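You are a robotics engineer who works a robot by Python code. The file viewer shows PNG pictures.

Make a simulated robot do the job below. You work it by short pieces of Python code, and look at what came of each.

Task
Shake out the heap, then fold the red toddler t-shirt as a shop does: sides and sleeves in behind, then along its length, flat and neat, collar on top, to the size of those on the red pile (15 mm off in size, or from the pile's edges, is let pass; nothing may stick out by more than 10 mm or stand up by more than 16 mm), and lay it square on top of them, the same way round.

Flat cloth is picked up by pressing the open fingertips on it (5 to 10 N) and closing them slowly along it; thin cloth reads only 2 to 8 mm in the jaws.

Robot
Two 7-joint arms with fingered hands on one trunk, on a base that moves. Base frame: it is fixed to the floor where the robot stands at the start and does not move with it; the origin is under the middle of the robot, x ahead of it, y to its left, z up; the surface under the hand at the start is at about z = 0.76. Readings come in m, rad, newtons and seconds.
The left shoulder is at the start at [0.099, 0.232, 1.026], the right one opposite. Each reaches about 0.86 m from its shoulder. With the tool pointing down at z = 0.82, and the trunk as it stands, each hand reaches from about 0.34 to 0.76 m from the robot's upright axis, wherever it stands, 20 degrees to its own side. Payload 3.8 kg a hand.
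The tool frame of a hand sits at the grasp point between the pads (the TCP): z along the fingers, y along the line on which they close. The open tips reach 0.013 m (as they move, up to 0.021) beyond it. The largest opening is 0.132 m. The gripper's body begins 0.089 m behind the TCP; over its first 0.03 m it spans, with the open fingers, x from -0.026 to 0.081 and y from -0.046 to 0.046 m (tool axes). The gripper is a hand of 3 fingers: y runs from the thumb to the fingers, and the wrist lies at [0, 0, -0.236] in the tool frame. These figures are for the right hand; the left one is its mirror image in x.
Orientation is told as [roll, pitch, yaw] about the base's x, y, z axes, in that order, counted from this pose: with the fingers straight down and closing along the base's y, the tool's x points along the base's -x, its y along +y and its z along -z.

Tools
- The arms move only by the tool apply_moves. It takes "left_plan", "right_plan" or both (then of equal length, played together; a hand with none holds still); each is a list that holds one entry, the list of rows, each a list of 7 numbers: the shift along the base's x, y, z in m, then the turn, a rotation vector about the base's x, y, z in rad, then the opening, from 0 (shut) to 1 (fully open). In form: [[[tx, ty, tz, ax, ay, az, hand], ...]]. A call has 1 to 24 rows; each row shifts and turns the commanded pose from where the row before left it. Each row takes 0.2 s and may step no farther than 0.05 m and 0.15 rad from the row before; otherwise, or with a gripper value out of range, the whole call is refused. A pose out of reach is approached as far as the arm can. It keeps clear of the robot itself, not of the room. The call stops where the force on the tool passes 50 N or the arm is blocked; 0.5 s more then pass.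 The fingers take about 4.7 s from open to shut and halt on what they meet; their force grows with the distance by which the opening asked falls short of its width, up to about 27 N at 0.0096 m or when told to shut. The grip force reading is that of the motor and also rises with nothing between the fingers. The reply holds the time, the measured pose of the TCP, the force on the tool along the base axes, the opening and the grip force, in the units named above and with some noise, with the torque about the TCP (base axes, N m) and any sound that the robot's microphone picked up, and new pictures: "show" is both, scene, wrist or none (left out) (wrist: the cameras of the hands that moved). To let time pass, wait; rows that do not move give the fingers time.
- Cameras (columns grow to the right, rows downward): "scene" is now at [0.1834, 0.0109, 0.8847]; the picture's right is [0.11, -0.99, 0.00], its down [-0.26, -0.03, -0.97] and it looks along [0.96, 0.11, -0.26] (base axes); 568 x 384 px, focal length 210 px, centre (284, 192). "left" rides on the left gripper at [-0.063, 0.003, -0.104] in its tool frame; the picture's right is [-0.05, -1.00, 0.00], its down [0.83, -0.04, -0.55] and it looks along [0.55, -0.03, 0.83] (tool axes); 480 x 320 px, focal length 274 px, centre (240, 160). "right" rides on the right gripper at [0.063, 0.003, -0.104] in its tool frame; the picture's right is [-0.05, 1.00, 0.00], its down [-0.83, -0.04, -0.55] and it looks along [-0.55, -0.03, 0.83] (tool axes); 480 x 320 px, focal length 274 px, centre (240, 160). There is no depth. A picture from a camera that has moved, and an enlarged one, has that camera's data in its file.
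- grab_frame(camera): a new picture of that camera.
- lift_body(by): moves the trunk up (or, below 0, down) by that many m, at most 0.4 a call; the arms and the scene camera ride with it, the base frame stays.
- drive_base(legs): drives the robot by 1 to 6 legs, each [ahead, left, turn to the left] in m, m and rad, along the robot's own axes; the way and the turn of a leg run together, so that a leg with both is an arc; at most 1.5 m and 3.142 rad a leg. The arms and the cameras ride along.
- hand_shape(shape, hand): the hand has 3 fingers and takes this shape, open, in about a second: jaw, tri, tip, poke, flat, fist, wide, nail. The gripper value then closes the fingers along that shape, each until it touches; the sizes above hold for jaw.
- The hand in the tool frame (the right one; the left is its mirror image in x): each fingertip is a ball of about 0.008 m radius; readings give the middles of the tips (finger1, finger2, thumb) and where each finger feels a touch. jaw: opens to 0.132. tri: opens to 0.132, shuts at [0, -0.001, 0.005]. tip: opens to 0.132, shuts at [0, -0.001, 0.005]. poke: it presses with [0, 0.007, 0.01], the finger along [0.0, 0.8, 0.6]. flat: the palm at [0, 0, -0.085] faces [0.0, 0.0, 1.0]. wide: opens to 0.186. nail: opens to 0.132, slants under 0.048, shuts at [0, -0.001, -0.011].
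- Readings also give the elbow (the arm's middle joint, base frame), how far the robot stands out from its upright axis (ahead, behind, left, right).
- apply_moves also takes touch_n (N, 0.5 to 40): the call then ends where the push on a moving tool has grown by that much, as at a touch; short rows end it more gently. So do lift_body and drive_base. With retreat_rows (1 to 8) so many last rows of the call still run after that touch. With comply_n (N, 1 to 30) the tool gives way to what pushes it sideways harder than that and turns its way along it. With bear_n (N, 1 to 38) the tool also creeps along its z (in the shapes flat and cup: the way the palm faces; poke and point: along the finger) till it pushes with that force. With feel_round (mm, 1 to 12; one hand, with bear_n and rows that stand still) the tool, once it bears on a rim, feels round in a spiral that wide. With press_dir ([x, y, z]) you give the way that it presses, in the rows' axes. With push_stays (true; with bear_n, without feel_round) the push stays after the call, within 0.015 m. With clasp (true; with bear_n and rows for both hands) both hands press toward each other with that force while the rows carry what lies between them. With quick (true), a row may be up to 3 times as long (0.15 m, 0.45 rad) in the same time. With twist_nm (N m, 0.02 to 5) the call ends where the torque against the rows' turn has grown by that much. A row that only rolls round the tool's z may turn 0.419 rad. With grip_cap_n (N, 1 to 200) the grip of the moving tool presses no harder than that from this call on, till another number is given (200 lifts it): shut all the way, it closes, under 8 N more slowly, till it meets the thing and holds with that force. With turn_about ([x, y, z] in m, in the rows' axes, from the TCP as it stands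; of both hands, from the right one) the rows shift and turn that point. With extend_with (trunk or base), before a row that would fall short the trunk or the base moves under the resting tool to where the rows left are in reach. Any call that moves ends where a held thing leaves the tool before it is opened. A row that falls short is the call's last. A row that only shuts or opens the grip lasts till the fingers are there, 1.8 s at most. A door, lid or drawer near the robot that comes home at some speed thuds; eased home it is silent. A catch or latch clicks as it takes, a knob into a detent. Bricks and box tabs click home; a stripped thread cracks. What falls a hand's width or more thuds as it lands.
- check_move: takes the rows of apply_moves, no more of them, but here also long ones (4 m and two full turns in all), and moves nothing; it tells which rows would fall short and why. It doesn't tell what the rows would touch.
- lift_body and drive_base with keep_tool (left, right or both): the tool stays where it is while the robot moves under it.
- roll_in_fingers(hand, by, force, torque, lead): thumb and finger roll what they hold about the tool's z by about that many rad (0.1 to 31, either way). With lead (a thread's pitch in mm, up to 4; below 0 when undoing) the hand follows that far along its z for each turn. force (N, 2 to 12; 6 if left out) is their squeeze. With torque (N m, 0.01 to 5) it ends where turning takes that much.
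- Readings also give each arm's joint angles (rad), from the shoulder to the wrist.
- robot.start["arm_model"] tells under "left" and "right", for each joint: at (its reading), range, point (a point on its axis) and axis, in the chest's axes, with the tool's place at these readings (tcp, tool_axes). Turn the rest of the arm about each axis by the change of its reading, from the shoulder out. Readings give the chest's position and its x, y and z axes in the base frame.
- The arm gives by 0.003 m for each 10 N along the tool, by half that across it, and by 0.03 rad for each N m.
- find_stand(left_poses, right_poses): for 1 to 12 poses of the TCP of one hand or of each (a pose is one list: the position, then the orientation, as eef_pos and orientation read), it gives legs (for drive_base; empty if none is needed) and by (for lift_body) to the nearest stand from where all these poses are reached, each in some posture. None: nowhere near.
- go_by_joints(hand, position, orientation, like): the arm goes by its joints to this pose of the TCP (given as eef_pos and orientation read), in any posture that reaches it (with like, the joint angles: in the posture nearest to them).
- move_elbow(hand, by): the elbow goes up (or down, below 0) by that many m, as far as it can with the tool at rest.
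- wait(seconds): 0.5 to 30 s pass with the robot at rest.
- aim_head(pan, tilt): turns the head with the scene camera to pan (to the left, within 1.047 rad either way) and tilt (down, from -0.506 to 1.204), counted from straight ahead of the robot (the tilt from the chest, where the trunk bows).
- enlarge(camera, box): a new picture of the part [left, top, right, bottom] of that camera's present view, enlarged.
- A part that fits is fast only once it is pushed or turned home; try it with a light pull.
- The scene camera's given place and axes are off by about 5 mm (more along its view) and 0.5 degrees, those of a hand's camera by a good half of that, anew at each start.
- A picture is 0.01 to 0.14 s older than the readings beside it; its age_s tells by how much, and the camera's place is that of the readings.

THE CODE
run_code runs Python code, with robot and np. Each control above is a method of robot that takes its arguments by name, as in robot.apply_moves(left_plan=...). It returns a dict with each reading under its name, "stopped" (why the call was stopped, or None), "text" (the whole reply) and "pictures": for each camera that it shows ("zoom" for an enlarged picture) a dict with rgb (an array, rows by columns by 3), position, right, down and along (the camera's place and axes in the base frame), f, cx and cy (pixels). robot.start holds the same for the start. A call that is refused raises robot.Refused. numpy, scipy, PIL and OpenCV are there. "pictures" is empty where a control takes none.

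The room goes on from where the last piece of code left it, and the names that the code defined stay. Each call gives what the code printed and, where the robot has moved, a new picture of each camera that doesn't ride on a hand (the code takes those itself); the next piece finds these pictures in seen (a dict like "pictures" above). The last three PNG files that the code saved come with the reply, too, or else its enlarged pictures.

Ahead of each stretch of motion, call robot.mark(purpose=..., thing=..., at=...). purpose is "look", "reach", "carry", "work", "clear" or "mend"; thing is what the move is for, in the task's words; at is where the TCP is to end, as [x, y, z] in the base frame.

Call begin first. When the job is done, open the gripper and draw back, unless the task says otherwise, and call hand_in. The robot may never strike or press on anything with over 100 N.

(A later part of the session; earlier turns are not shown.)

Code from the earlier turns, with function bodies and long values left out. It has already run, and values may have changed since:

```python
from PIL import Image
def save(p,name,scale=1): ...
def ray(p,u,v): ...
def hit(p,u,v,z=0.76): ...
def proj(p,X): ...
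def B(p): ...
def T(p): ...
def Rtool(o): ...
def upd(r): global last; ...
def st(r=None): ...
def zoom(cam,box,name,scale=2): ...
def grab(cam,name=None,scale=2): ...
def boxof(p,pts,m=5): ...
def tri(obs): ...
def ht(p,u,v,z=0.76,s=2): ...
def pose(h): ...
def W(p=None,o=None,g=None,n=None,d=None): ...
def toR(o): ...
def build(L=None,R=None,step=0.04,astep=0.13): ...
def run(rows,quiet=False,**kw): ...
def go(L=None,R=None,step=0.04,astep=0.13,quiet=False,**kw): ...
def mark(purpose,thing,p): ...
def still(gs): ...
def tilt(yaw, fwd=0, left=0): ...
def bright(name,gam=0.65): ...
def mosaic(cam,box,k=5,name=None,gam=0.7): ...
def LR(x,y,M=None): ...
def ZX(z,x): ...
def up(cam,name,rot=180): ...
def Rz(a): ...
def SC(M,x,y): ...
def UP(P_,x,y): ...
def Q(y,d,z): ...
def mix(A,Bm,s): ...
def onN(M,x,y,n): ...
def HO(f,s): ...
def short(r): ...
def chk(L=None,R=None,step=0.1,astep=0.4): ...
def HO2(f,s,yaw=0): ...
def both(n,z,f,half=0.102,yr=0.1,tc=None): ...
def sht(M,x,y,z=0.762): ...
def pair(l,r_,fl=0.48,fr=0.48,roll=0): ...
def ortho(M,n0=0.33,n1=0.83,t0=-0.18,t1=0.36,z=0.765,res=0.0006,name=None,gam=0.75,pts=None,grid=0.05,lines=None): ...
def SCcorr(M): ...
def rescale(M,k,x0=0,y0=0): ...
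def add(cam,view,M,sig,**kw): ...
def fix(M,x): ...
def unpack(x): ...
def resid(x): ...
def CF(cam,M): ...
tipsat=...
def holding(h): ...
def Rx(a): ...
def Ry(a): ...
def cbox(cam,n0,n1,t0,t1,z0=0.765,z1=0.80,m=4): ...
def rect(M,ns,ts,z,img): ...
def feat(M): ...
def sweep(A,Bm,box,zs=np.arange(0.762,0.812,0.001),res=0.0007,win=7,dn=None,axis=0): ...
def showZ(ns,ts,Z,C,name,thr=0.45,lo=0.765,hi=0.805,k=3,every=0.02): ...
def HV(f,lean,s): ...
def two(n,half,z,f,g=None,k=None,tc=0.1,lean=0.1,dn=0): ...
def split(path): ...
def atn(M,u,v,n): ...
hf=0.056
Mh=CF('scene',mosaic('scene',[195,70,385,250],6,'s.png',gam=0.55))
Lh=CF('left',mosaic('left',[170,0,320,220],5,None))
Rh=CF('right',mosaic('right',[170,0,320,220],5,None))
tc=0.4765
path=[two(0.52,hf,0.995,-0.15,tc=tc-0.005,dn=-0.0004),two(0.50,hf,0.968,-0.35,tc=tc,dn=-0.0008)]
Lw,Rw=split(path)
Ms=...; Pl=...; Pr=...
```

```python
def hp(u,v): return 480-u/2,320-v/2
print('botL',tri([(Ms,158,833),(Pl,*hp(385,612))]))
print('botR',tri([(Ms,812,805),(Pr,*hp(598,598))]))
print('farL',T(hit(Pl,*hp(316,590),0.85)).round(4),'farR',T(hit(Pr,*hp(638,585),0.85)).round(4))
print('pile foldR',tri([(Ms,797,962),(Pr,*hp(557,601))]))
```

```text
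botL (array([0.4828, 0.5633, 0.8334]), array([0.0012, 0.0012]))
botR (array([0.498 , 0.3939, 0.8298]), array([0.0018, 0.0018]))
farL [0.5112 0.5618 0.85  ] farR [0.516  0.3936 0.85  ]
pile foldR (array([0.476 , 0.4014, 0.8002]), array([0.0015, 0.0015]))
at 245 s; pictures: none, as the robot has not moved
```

```python
tc=0.4768
def arc(a,rad,f,g=None): return two(0.482+rad*np.sin(np.radians(a)),hf,0.823+rad*np.cos(np.radians(a)),f,g,tc=tc,dn=-0.0005)
path=[arc(8.5,0.121,-0.58),arc(22,0.118,-0.62),arc(38,0.120,-0.65),arc(54,0.124,-0.65),arc(68,0.129,-0.65)]
Lw,Rw=split(path)
L2,R2=split(path+[arc(84,0.137,-0.63)])
if chk(L2,R2):
    mark('carry','red toddler t-shirt',[0.618,tc,0.837])
    go(Lw,Rw,step=0.011,astep=0.05)
    Ms=CF('scene',mosaic('scene',[160,150,400,384],4,'s.png',gam=0.7))
    Pl=CF('left',up('left','l.png'));Pr=CF('right',up('right','r.png'))
```

```text
['every row is in reach']
  >> left joints allow a turn about the tool's z of: [3.84, -2.618] | right joints allow a turn about the tool's z of: [5.585, -0.698]
left T [0.6013 0.5336 0.8708] rpyT [0.653 0.083 1.626] F [ 0.   0.  -0.1] w 0.008 gf 27.1 q [ 2.01  0.57 -1.85  0.93 -0.66  1.68  0.65]
right T [0.6021 0.4208 0.871 ] rpyT [ 0.651 -0.076  1.511] F [ 0.5  0.3 -0.4] w 0.0101 gf 26.6 q [ 1.8   0.51 -1.29  0.88  2.04 -1.87 -2.29]
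stopped None t 249.0
at 249 s; pictures: scene, s.png, l.png, r.png
```

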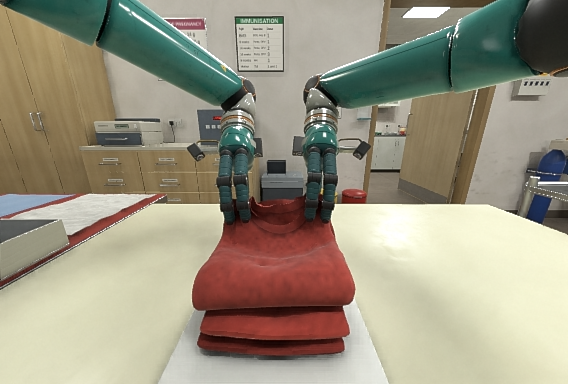

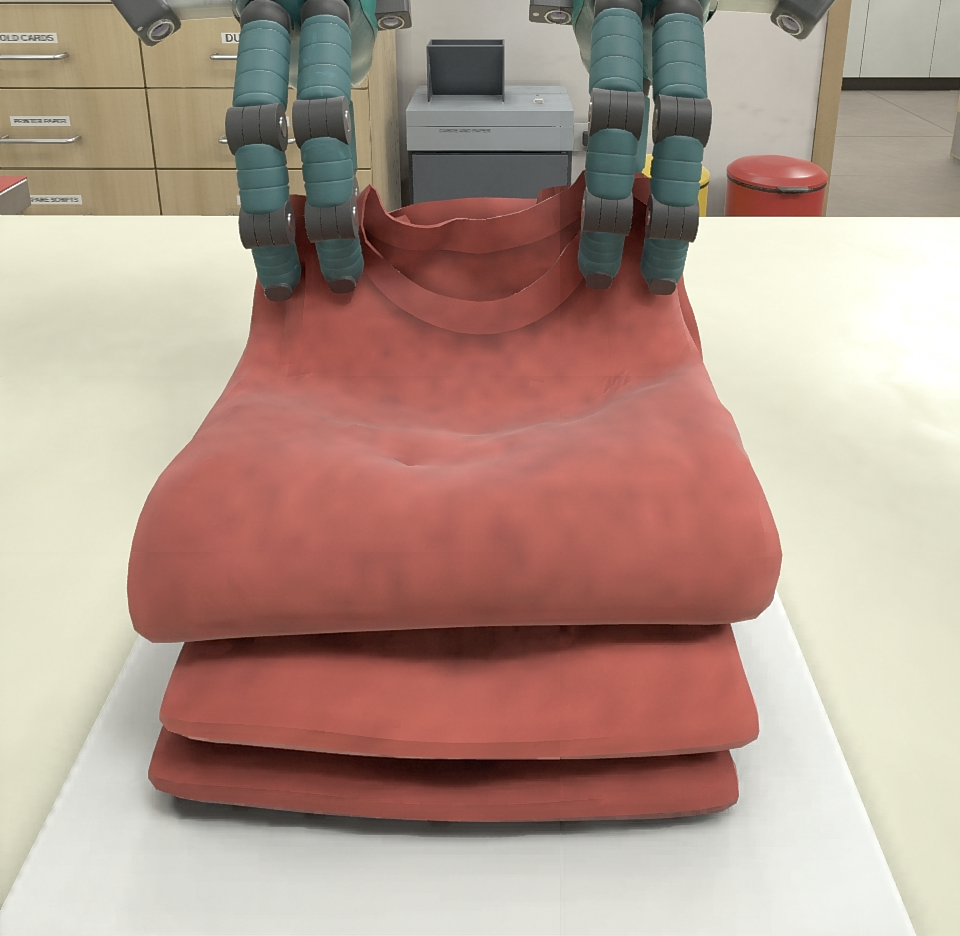

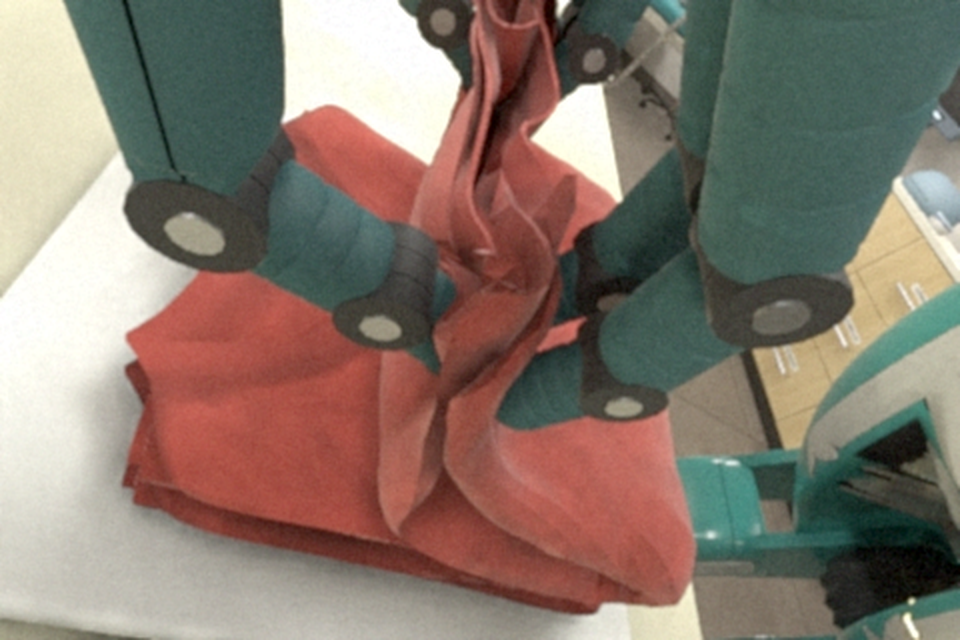

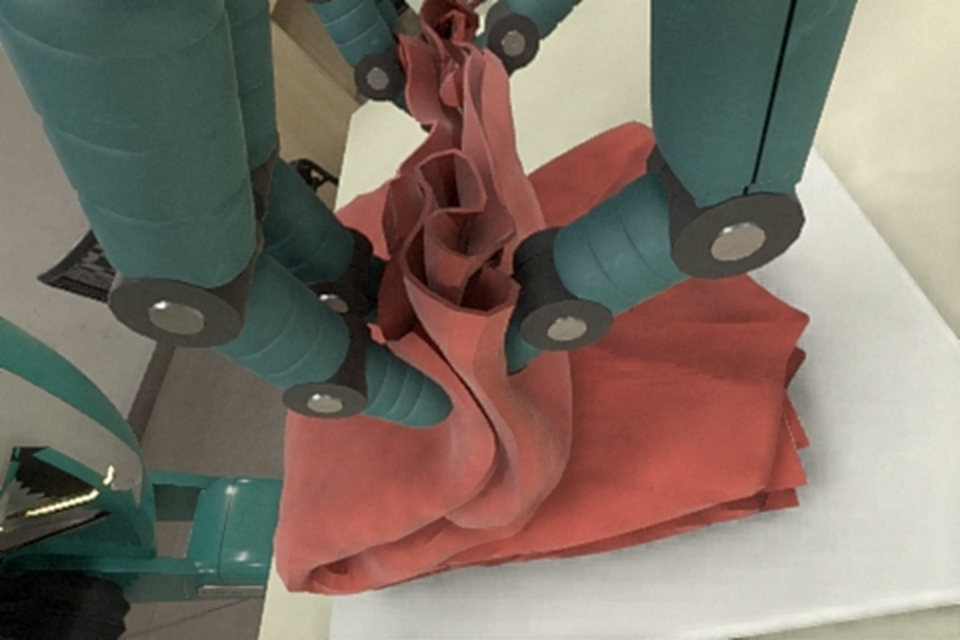

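```python
print('foldL',tri([(Ms,135,625),(Pl,*hp(680,602))]))
print('foldR',tri([(Ms,772,600),(Pr,*hp(289,589))]))
print('pile foldL',tri([(Ms,161,718),(Pl,*hp(598,603))]))
print('pile neckL',T(hit(Pl,*hp(126,335),0.805)).round(4),'neckR',T(hit(Pr,*hp(808,318),0.81)).round(4))
print('pile shL',T(hit(Pl,*hp(166,485),0.805)).round(4),'shR',T(hit(Pr,*hp(768,487),0.808)).round(4))
print('pile hemL',T(hit(Pl,*hp(123,485),0.797)).round(4),'hemR',T(hit(Pr,*hp(805,484),0.797)).round(4))
Lh=CF('left',mosaic('left',[110,0,300,130],5,None))
Rh=CF('right',mosaic('right',[180,0,370,130],5,None))
Image.fromarray(np.vstack([Lh['rgb'],Rh['rgb']])).rotate(180).save('lr.png')
```

```text
foldL (array([0.4781, 0.5598, 0.8276]), array([0.0006, 0.0006]))
foldR (array([0.4886, 0.3955, 0.8269]), array([0.0008, 0.0008]))
pile foldL (array([0.4808, 0.557 , 0.7939]), array([0.0006, 0.0006]))
pile neckL [0.6615 0.5255 0.805 ] neckR [0.6631 0.4308 0.81  ]
pile shL [0.639  0.5587 0.805 ] shR [0.6391 0.3939 0.808 ]
pile hemL [0.6469 0.5585 0.797 ] hemR [0.6457 0.3961 0.797 ]
at 249 s; pictures: lr.png
```

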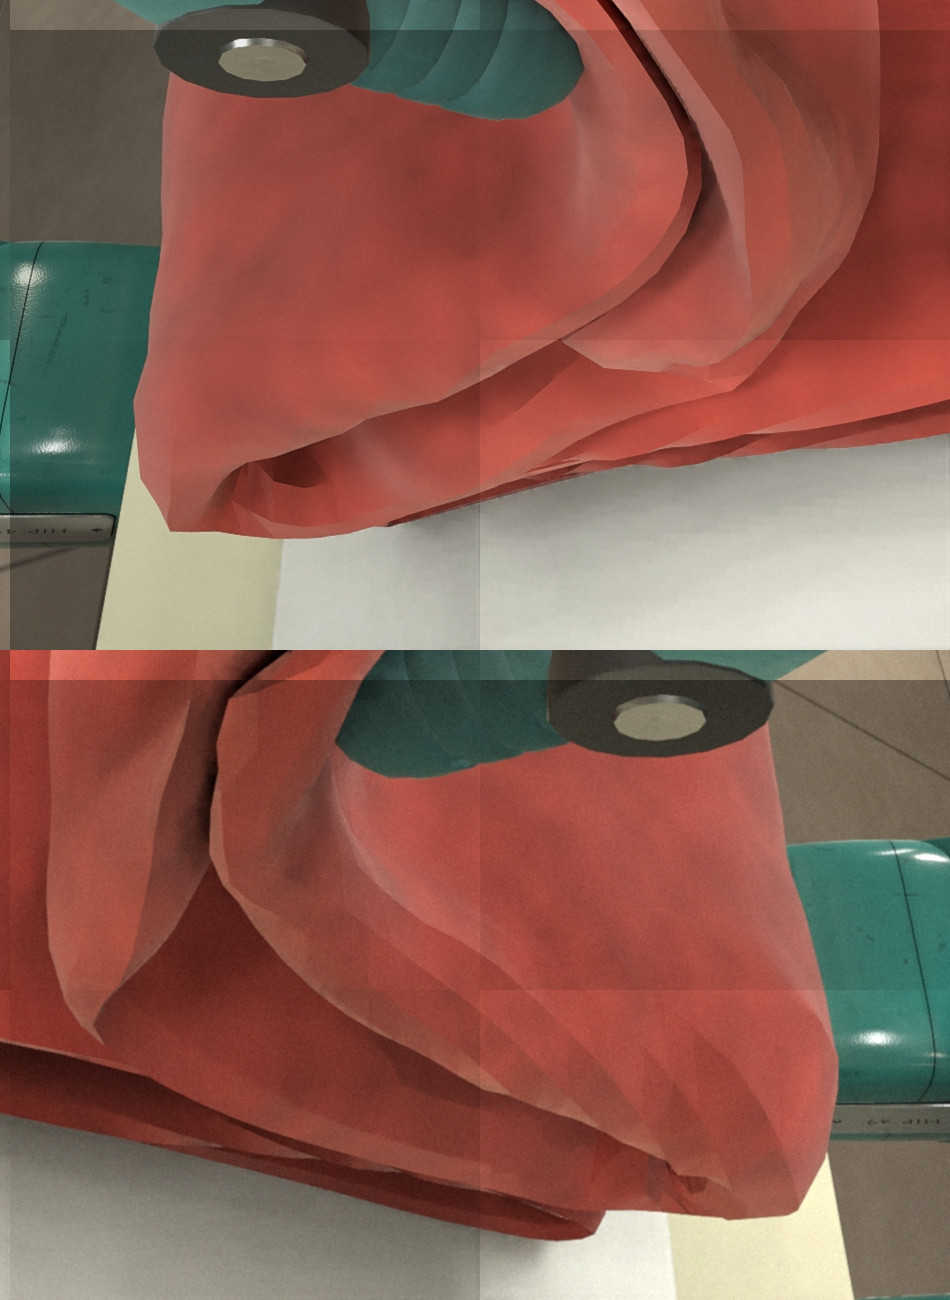

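```python
tc=0.477
path=[two(0.611,hf,0.853,-0.66,tc=tc,dn=0.0008),two(0.618,hf,0.837,-0.66,tc=tc,dn=0.002)]
Lw,Rw=split(path)
rel=[two(0.620,hf,0.843,-0.66,0.25,tc=tc,dn=0.002),two(0.645,hf,0.842,-0.58,0.25,tc=tc,dn=0.002),two(0.67,hf,0.842,-0.48,0.25,tc=tc,dn=0.001),two(0.695,hf,0.85,-0.35,0.25,tc=tc),two(0.70,hf,0.89,-0.2,0.25,tc=tc)]
L2,R2=split(path+rel);chk(L2,R2)
if chk(Lw,Rw):
    go(Lw,Rw,step=0.007,astep=0.05)
    Ms=CF('scene',mosaic('scene',[160,150,400,384],4,'s.png',gam=0.7))
    Pl=CF('left',up('left','l.png'));Pr=CF('right',up('right','r.png'))
    for h in('left','right'): print(h,[q.round(4) for q in tipsat(h,0)])
```

```text
['every row is in reach']
['every row is in reach']
  >> left joints allow a turn about the tool's z of: [3.665, -2.618] | right joints allow a turn about the tool's z of: [5.585, -0.524]
left T [0.6206 0.5335 0.838 ] rpyT [0.658 0.075 1.639] F [ 0.  -0.2  0.9] w 0.008 gf 27.0 q [ 1.93  0.44 -1.85  0.67 -0.69  1.75  0.56]
right T [0.6159 0.4204 0.8377] rpyT [ 0.667 -0.08   1.509] F [0.6 0.3 0. ] w 0.0101 gf 26.3 q [ 1.77  0.39 -1.31  0.64  1.99 -1.89 -2.44]
stopped None t 250.7
left [array([0.6097, 0.5447, 0.838 ]), array([0.6121, 0.5208, 0.8415]), array([0.625 , 0.534 , 0.8336])]
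right [array([0.6043, 0.4092, 0.8409]), array([0.6042, 0.4336, 0.8426]), array([0.6203, 0.4202, 0.8332])]
at 252 s; pictures: scene, s.png, l.png, r.png
```

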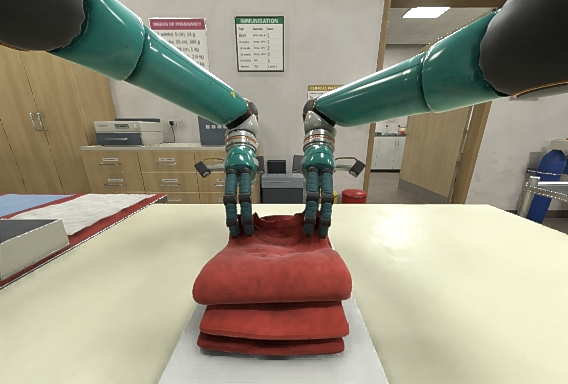

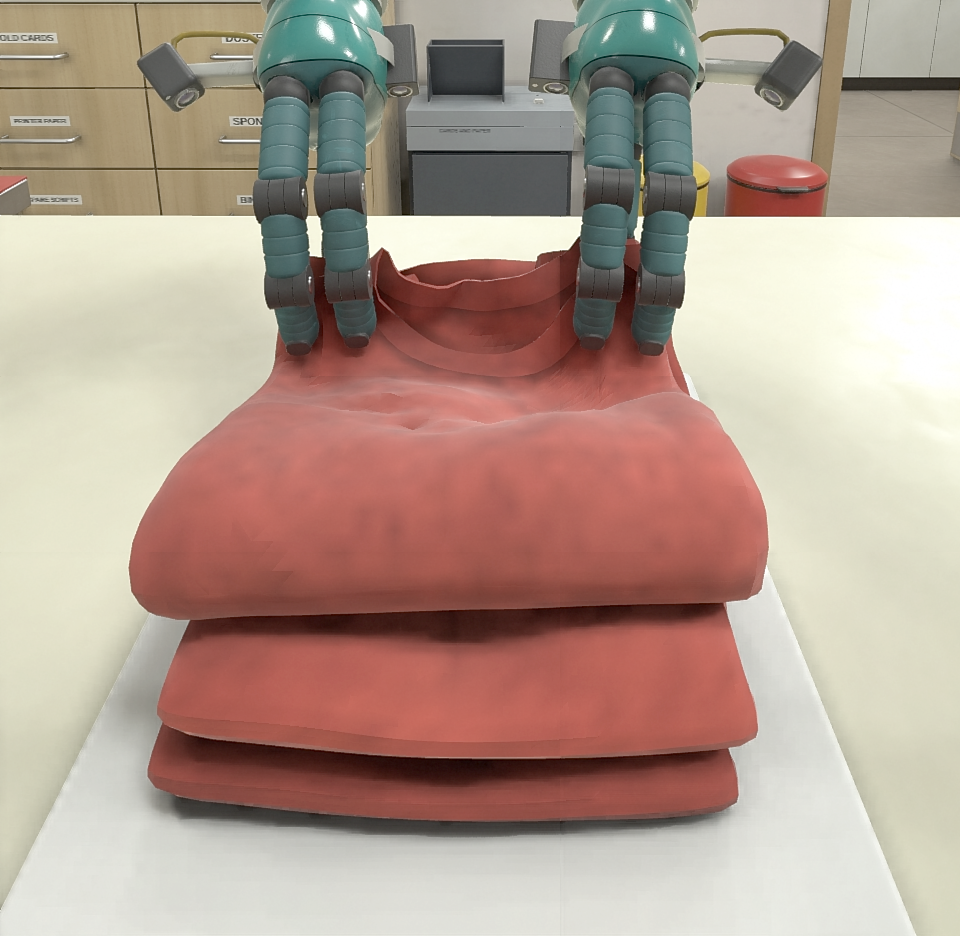

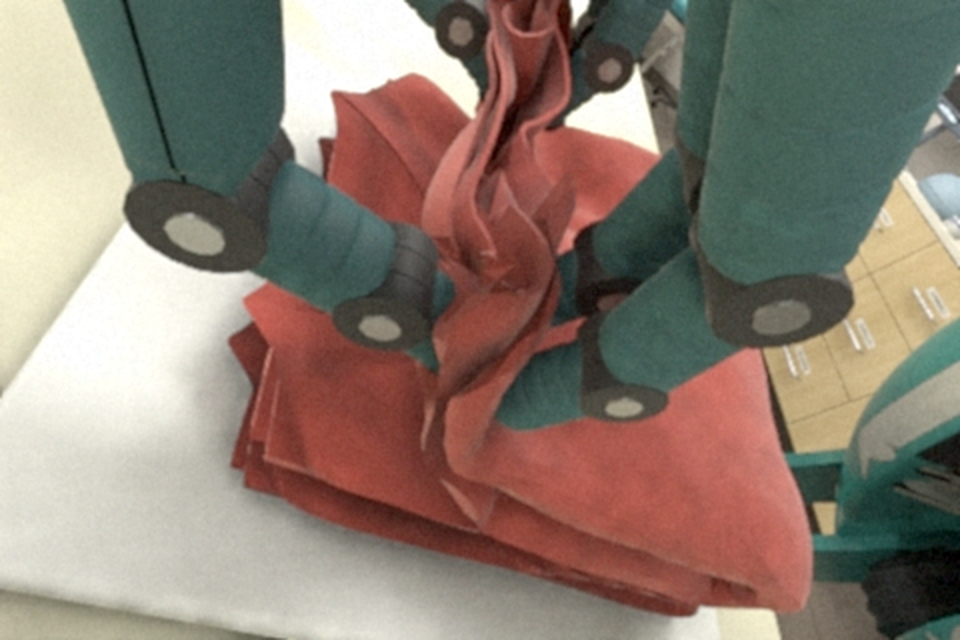

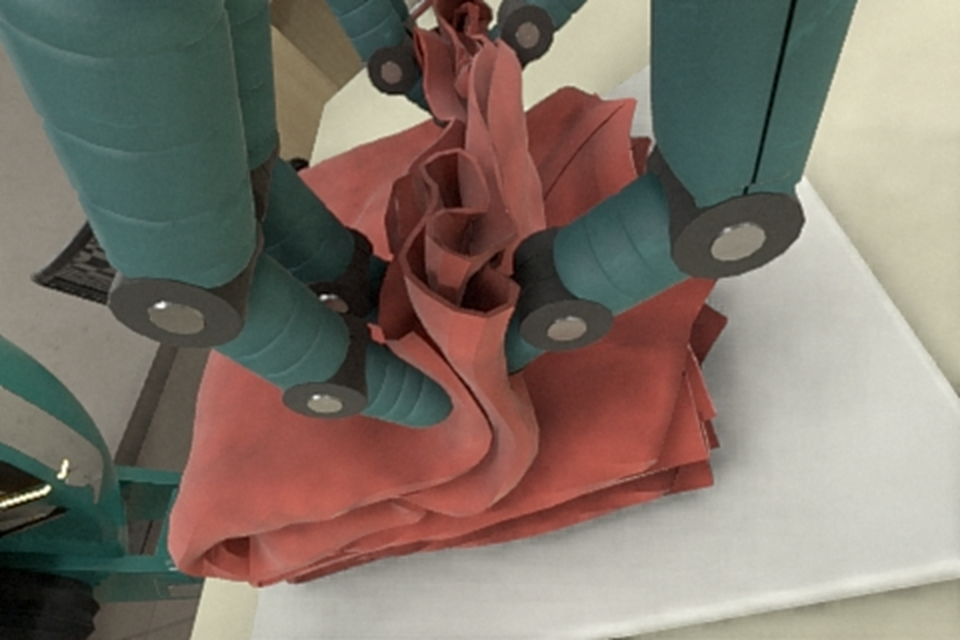

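```python
print('foldL',tri([(Ms,133,595),(Pl,*hp(803,610))]))
print('foldR',tri([(Ms,765,575),(Pr,*hp(175,570))]))
print('pile foldL',tri([(Ms,158,715),(Pl,*hp(697,607))]),'R',tri([(Ms,757,735),(Pr,*hp(262,585))]))
print('pile neckL',tri([(Pl,*hp(244,302)),(Pr,*hp(635,99))]))
print('pile neckR',T(hit(Pl,*hp(333,92),0.81)))
print('top of bulge',[ (n,atn(Ms,450,440,n).round(3)) for n in(0.50,0.52,0.54)])
Lh=CF('left',mosaic('left',[60,0,290,130],5,None))
Rh=CF('right',mosaic('right',[190,0,420,130],5,None))
Image.fromarray(np.vstack([Lh['rgb'],Rh['rgb']])).rotate(180).save('lr.png')
```

```text
foldL (array([0.4854, 0.5631, 0.8302]), array([0.0007, 0.0007]))
foldR (array([0.4935, 0.3964, 0.8306]), array([0.001, 0.001]))
pile foldL (array([0.4826, 0.5584, 0.793 ]), array([0.0007, 0.0007])) R (array([0.4796, 0.4001, 0.7917]), array([0.002, 0.002]))
pile neckL (array([0.6615, 0.5219, 0.7992]), array([0.0006, 0.0006]))
pile neckR [0.6628 0.4394 0.81  ]
top of bulge [(0.5, array([0.5  , 0.48 , 0.867])), (0.52, array([0.52 , 0.481, 0.853])), (0.54, array([0.54 , 0.483, 0.84 ]))]
at 252 s; pictures: lr.png
```

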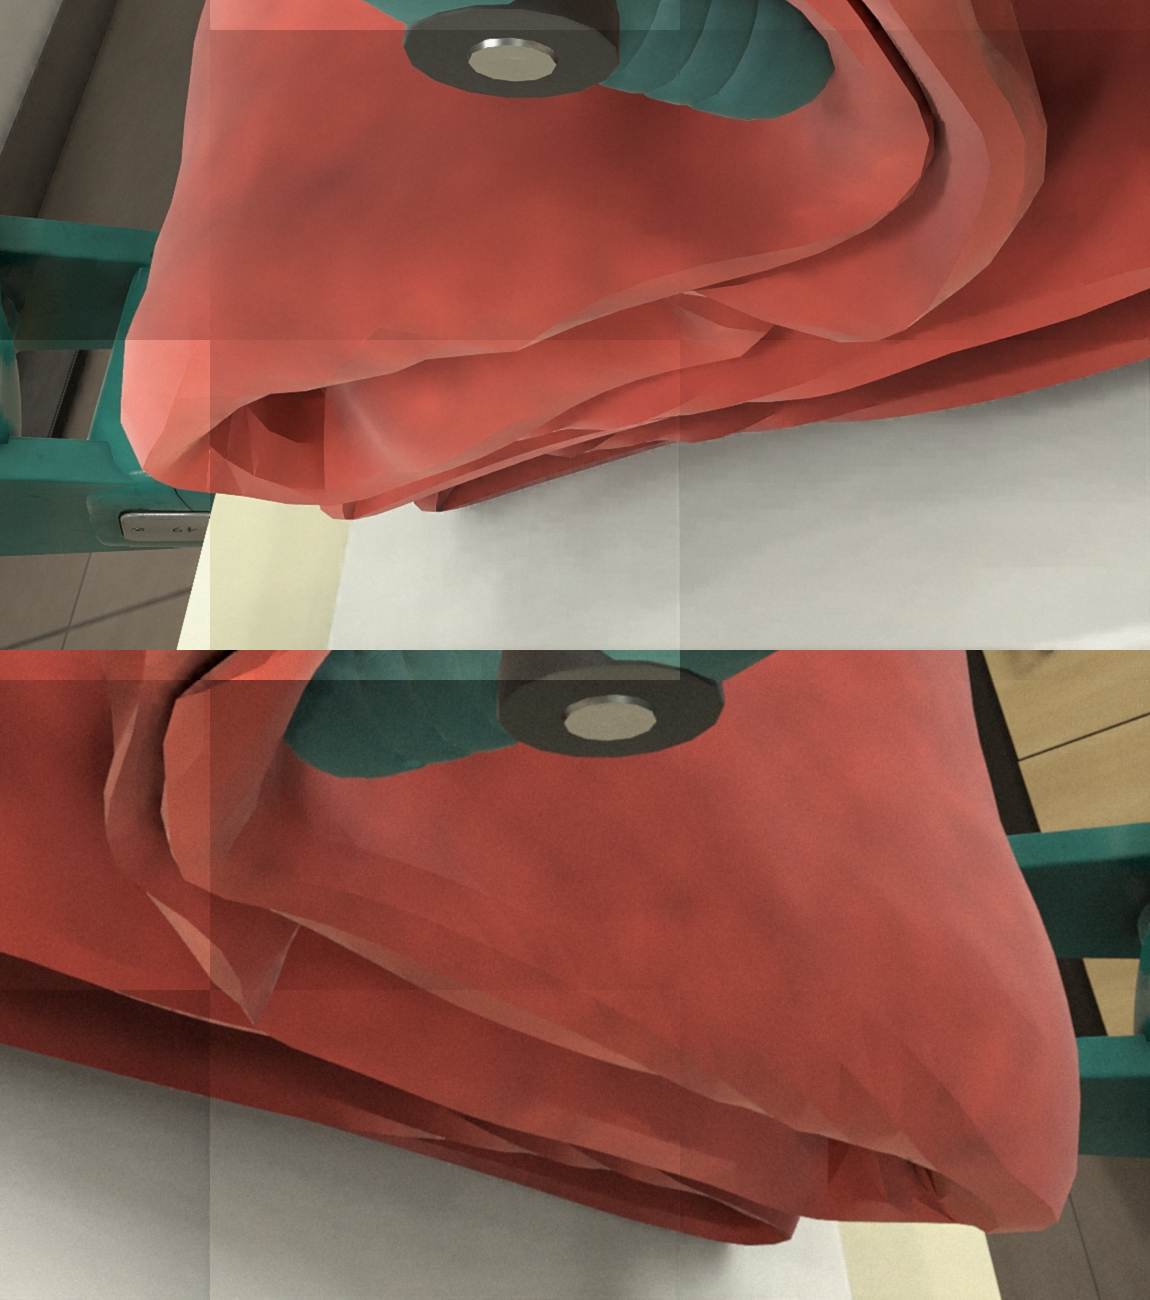

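```python
Lw,Rw=split([two(0.605,hf,0.840,-0.70,tc=tc,dn=0.003)])
if chk(Lw,Rw):
    mark('carry','red toddler t-shirt',[0.605,tc,0.84])
    go(Lw,Rw,step=0.005,astep=0.05)
    Ms=CF('scene',mosaic('scene',[160,150,400,384],4,'s.png',gam=0.7))
    Pl=CF('left',up('left','l.png'));Pr=CF('right',up('right','r.png'))
```

```text
['every row is in reach']
  >> left joints allow a turn about the tool's z of: [3.665, -2.618] | right joints allow a turn about the tool's z of: [5.585, -0.524]
left T [0.6073 0.5324 0.8396] rpyT [0.703 0.071 1.635] F [0.4 0.1 0. ] w 0.008 gf 27.2 q [ 1.93  0.46 -1.85  0.72 -0.67  1.76  0.58]
right T [0.6025 0.4219 0.8392] rpyT [ 0.7   -0.079  1.508] F [1.1 0.1 0. ] w 0.0101 gf 27.5 q [ 1.75  0.42 -1.3   0.71  2.   -1.9  -2.39]
stopped None t 252.5
at 253 s; pictures: scene, s.png, l.png, r.png
```

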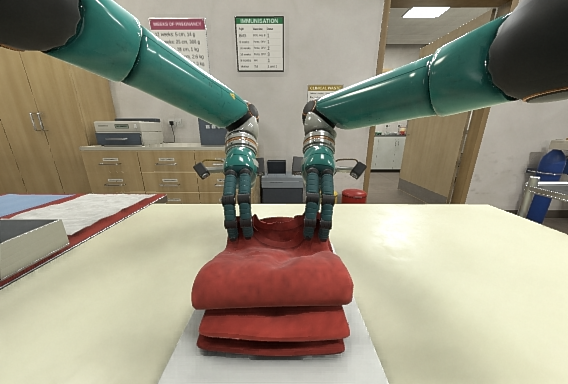

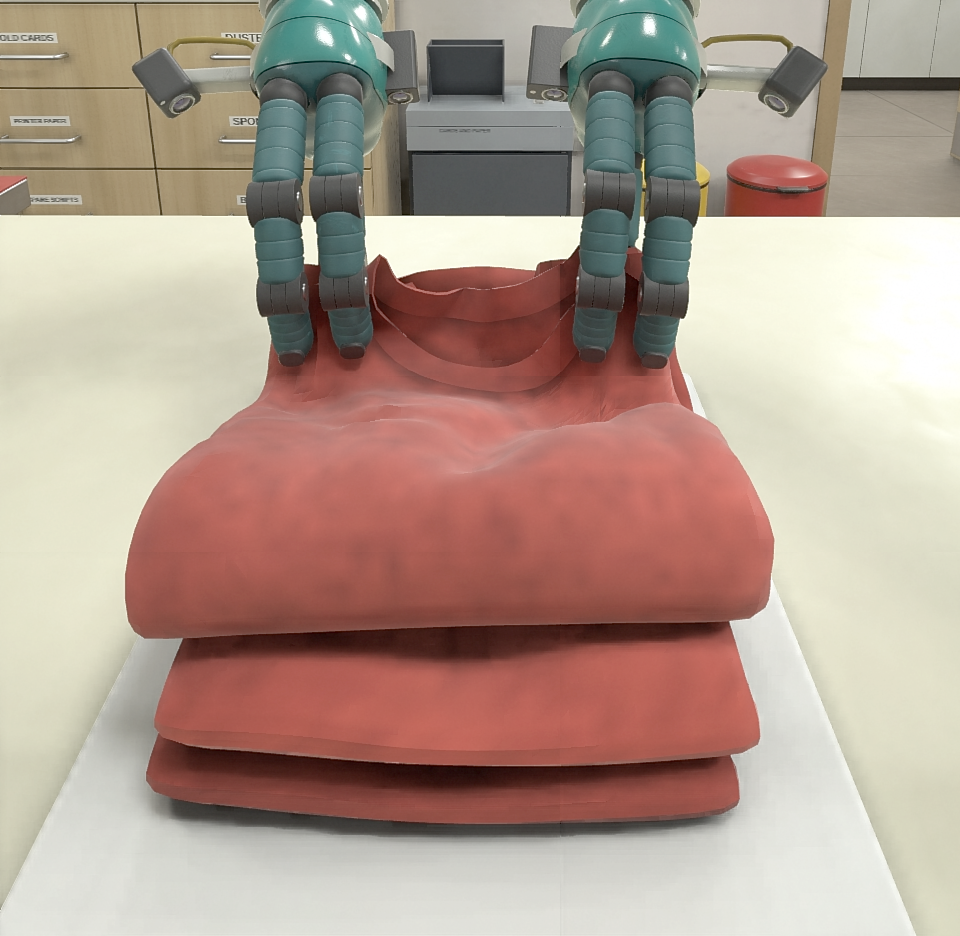

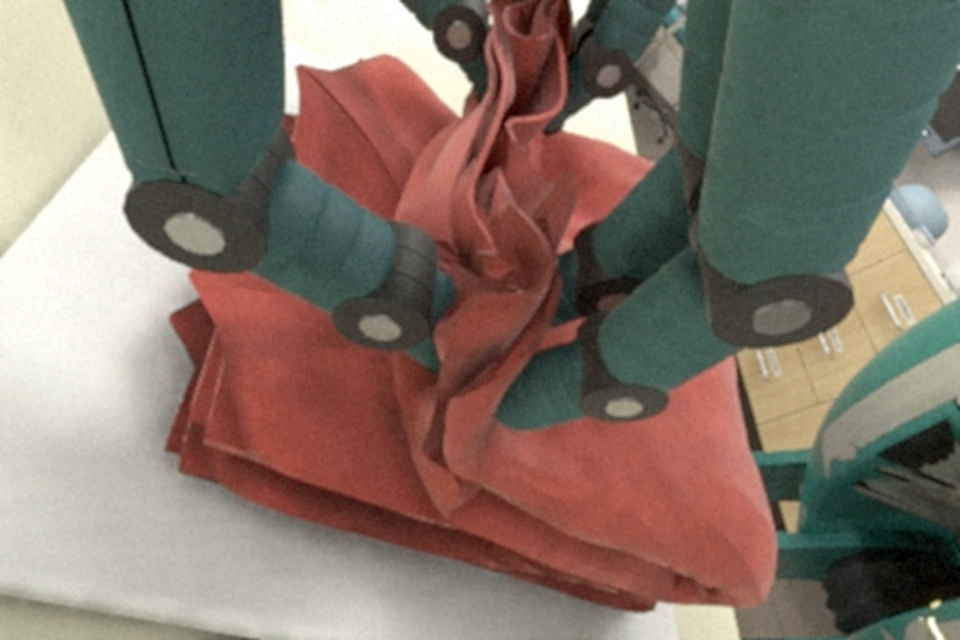

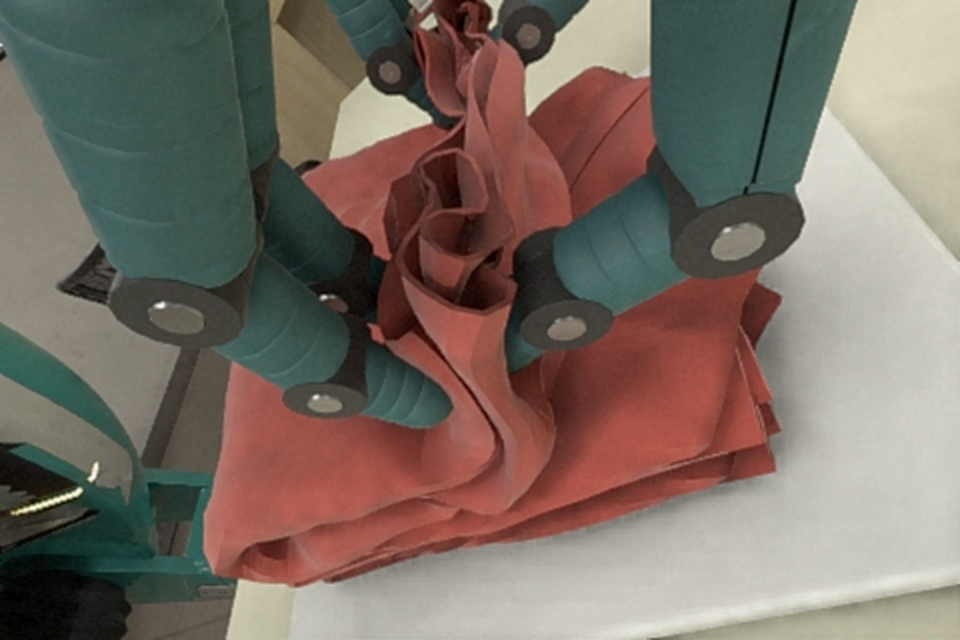

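```python
tc=0.4775
def arc(a,rad,f,g=None,c=0.482,dn=0.002): return two(c+rad*np.sin(np.radians(a)),hf,0.823+rad*np.cos(np.radians(a)),f,g,tc=tc,dn=dn)
path=[arc(68,0.128,-0.66),arc(52,0.127,-0.65),arc(35,0.127,-0.63),arc(18,0.130,-0.60),two(0.494,hf,0.957,-0.58,tc=tc,dn=0.003)]
Lw,Rw=split(path)
if chk(Lw,Rw):
    mark('mend','red toddler t-shirt',[0.494,tc,0.957])
    go(Lw,Rw,step=0.015,astep=0.05)
    Ms=CF('scene',mosaic('scene',[160,110,400,384],4,'s.png',gam=0.7))
    Pl=CF('left',up('left','l.png'));Pr=CF('right',up('right','r.png'))
```

```text
['every row is in reach']
  >> left joints allow a turn about the tool's z of: [4.363, -2.443] | right joints allow a turn about the tool's z of: [5.411, -1.222]
left T [0.4974 0.5333 0.9577] rpyT [0.585 0.089 1.623] F [-0.1  0.1 -0.2] w 0.008 gf 27.1 q [ 2.25  0.9  -1.82  1.65 -0.63  1.45  0.98]
right T [0.4905 0.4213 0.9575] rpyT [ 0.58  -0.084  1.515] F [ 0.7  0.4 -0.7] w 0.0101 gf 27.8 q [ 1.83  0.81 -1.19  1.64  2.18 -1.71 -1.81]
stopped None t 256.2
at 257 s; pictures: scene, s.png, l.png, r.png
```

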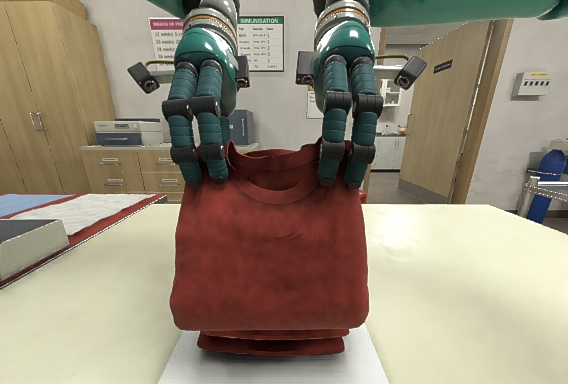

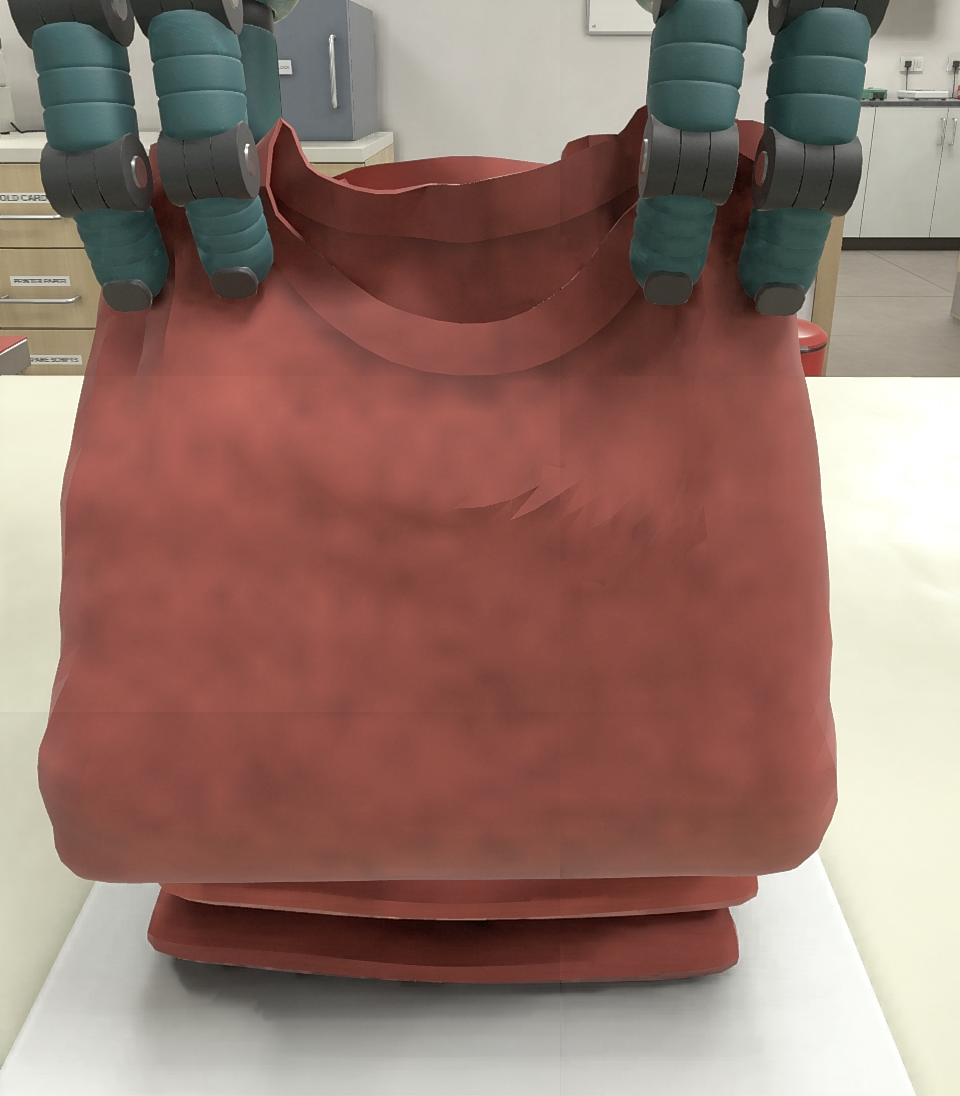

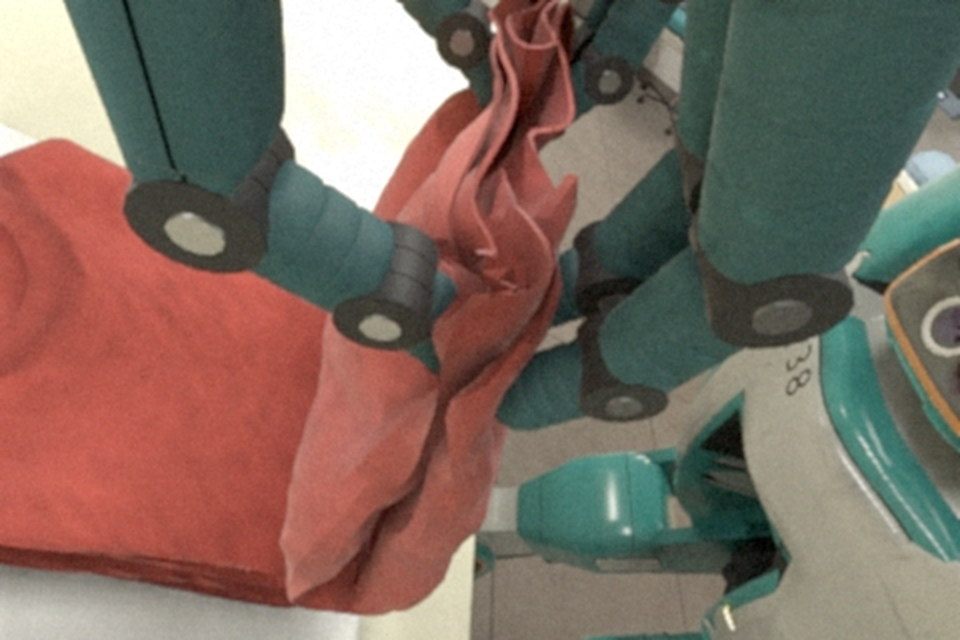

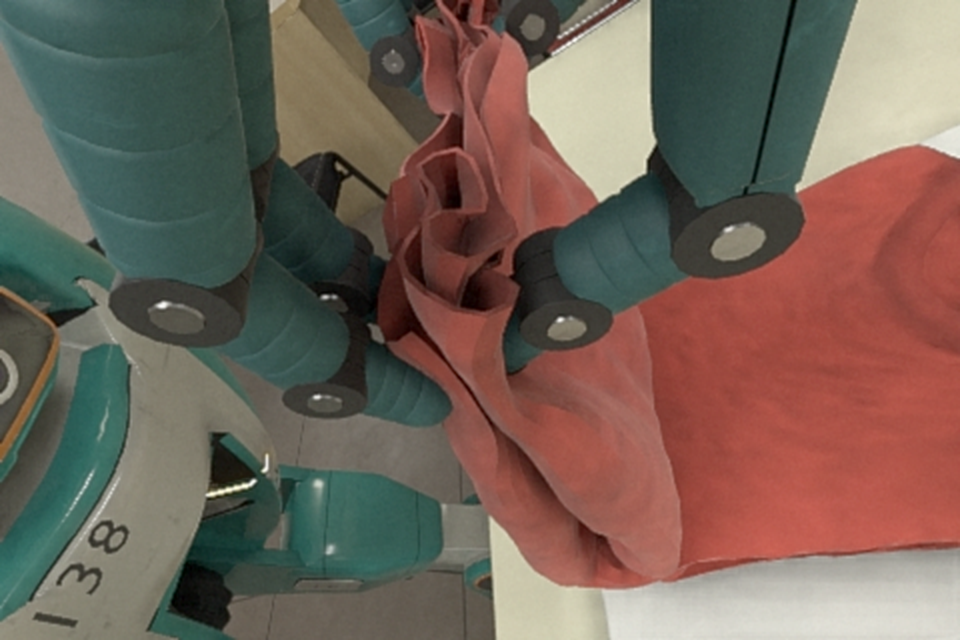

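```python
print('botL',tri([(Ms,62,862),(Pl,*hp(385,612))]),tri([(Ms,40,770),(Pl,*hp(425,595))]))
print('botR',tri([(Ms,815,852),(Pr,*hp(600,588))]),tri([(Ms,836,790),(Pr,*hp(555,582))]))
for z in (0.83,0.85): print('farL',T(hit(Pl,*hp(289,598),z)).round(4),'farR',T(hit(Pr,*hp(680,570),z)).round(4))
Lh=CF('left',mosaic('left',[200,0,390,130],5,None))
Rh=CF('right',mosaic('right',[100,0,290,130],5,None))
Image.fromarray(np.vstack([Lh['rgb'],Rh['rgb']])).rotate(180).save('lr.png')
```

```text
botL (array([0.4522, 0.5635, 0.8329]), array([0.0001, 0.0001])) (array([0.4505, 0.5625, 0.8602]), array([0.0006, 0.0006]))
botR (array([0.4601, 0.3953, 0.8291]), array([0.0017, 0.0017])) (array([0.4539, 0.3948, 0.8531]), array([0.001, 0.001]))
farL [0.4874 0.5639 0.83  ] farR [0.4914 0.3972 0.83  ]
farL [0.493 0.568 0.85 ] farR [0.4963 0.3923 0.85  ]
at 257 s; pictures: lr.png
```

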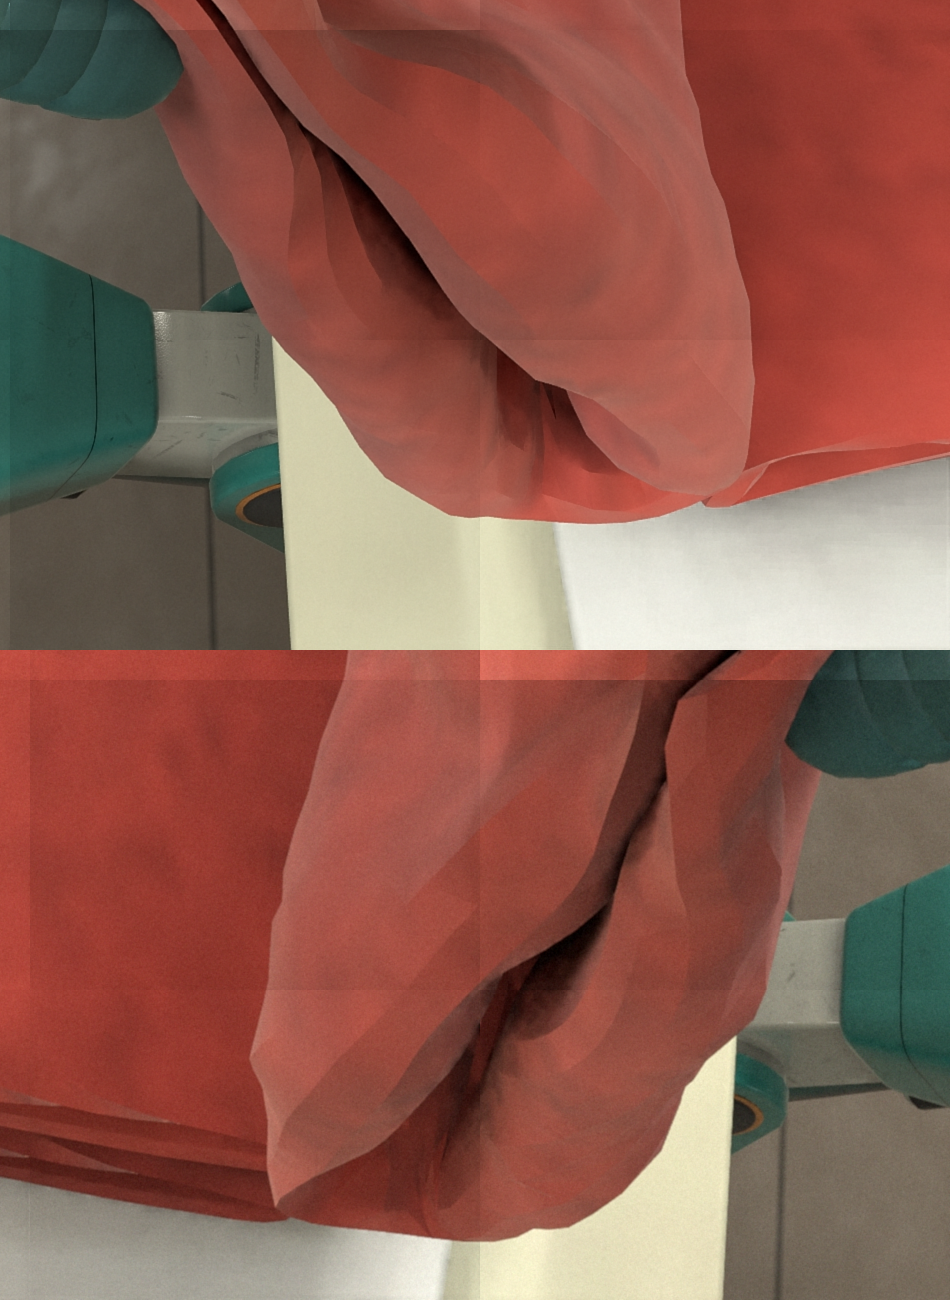

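```python
tc=0.4772
c=0.466
path=[two(0.488,hf,0.938,-0.58,tc=tc,dn=0.003),arc(24,0.118,-0.62,c=c,dn=0.003),arc(38,0.120,-0.65,c=c,dn=0.003),arc(54,0.123,-0.68,c=c,dn=0.003),arc(68,0.128,-0.70,c=c,dn=0.003),two(0.600,hf,0.842,-0.72,tc=tc,dn=0.003)]
Lw,Rw=split(path)
if chk(Lw,Rw):
    mark('carry','red toddler t-shirt',[0.60,tc,0.842])
    go(Lw,Rw,step=0.011,astep=0.05)
    Ms=CF('scene',mosaic('scene',[160,150,400,384],4,'s.png',gam=0.7))
    Pl=CF('left',up('left','l.png'));Pr=CF('right',up('right','r.png'))
```

```text
['every row is in reach']
  >> left joints allow a turn about the tool's z of: [3.665, -2.618] | right joints allow a turn about the tool's z of: [5.585, -0.524]
left T [0.6026 0.5343 0.8416] rpyT [0.718 0.074 1.633] F [-0.   0.1  0.4] w 0.008 gf 27.1 q [ 1.93  0.47 -1.85  0.74 -0.66  1.76  0.59]
right T [0.5976 0.4218 0.8427] rpyT [ 0.724 -0.077  1.506] F [ 0.3  0.4 -0.1] w 0.0101 gf 27.1 q [ 1.75  0.42 -1.3   0.72  2.03 -1.91 -2.38]
stopped None t 260.6
at 261 s; pictures: scene, s.png, l.png, r.png
```

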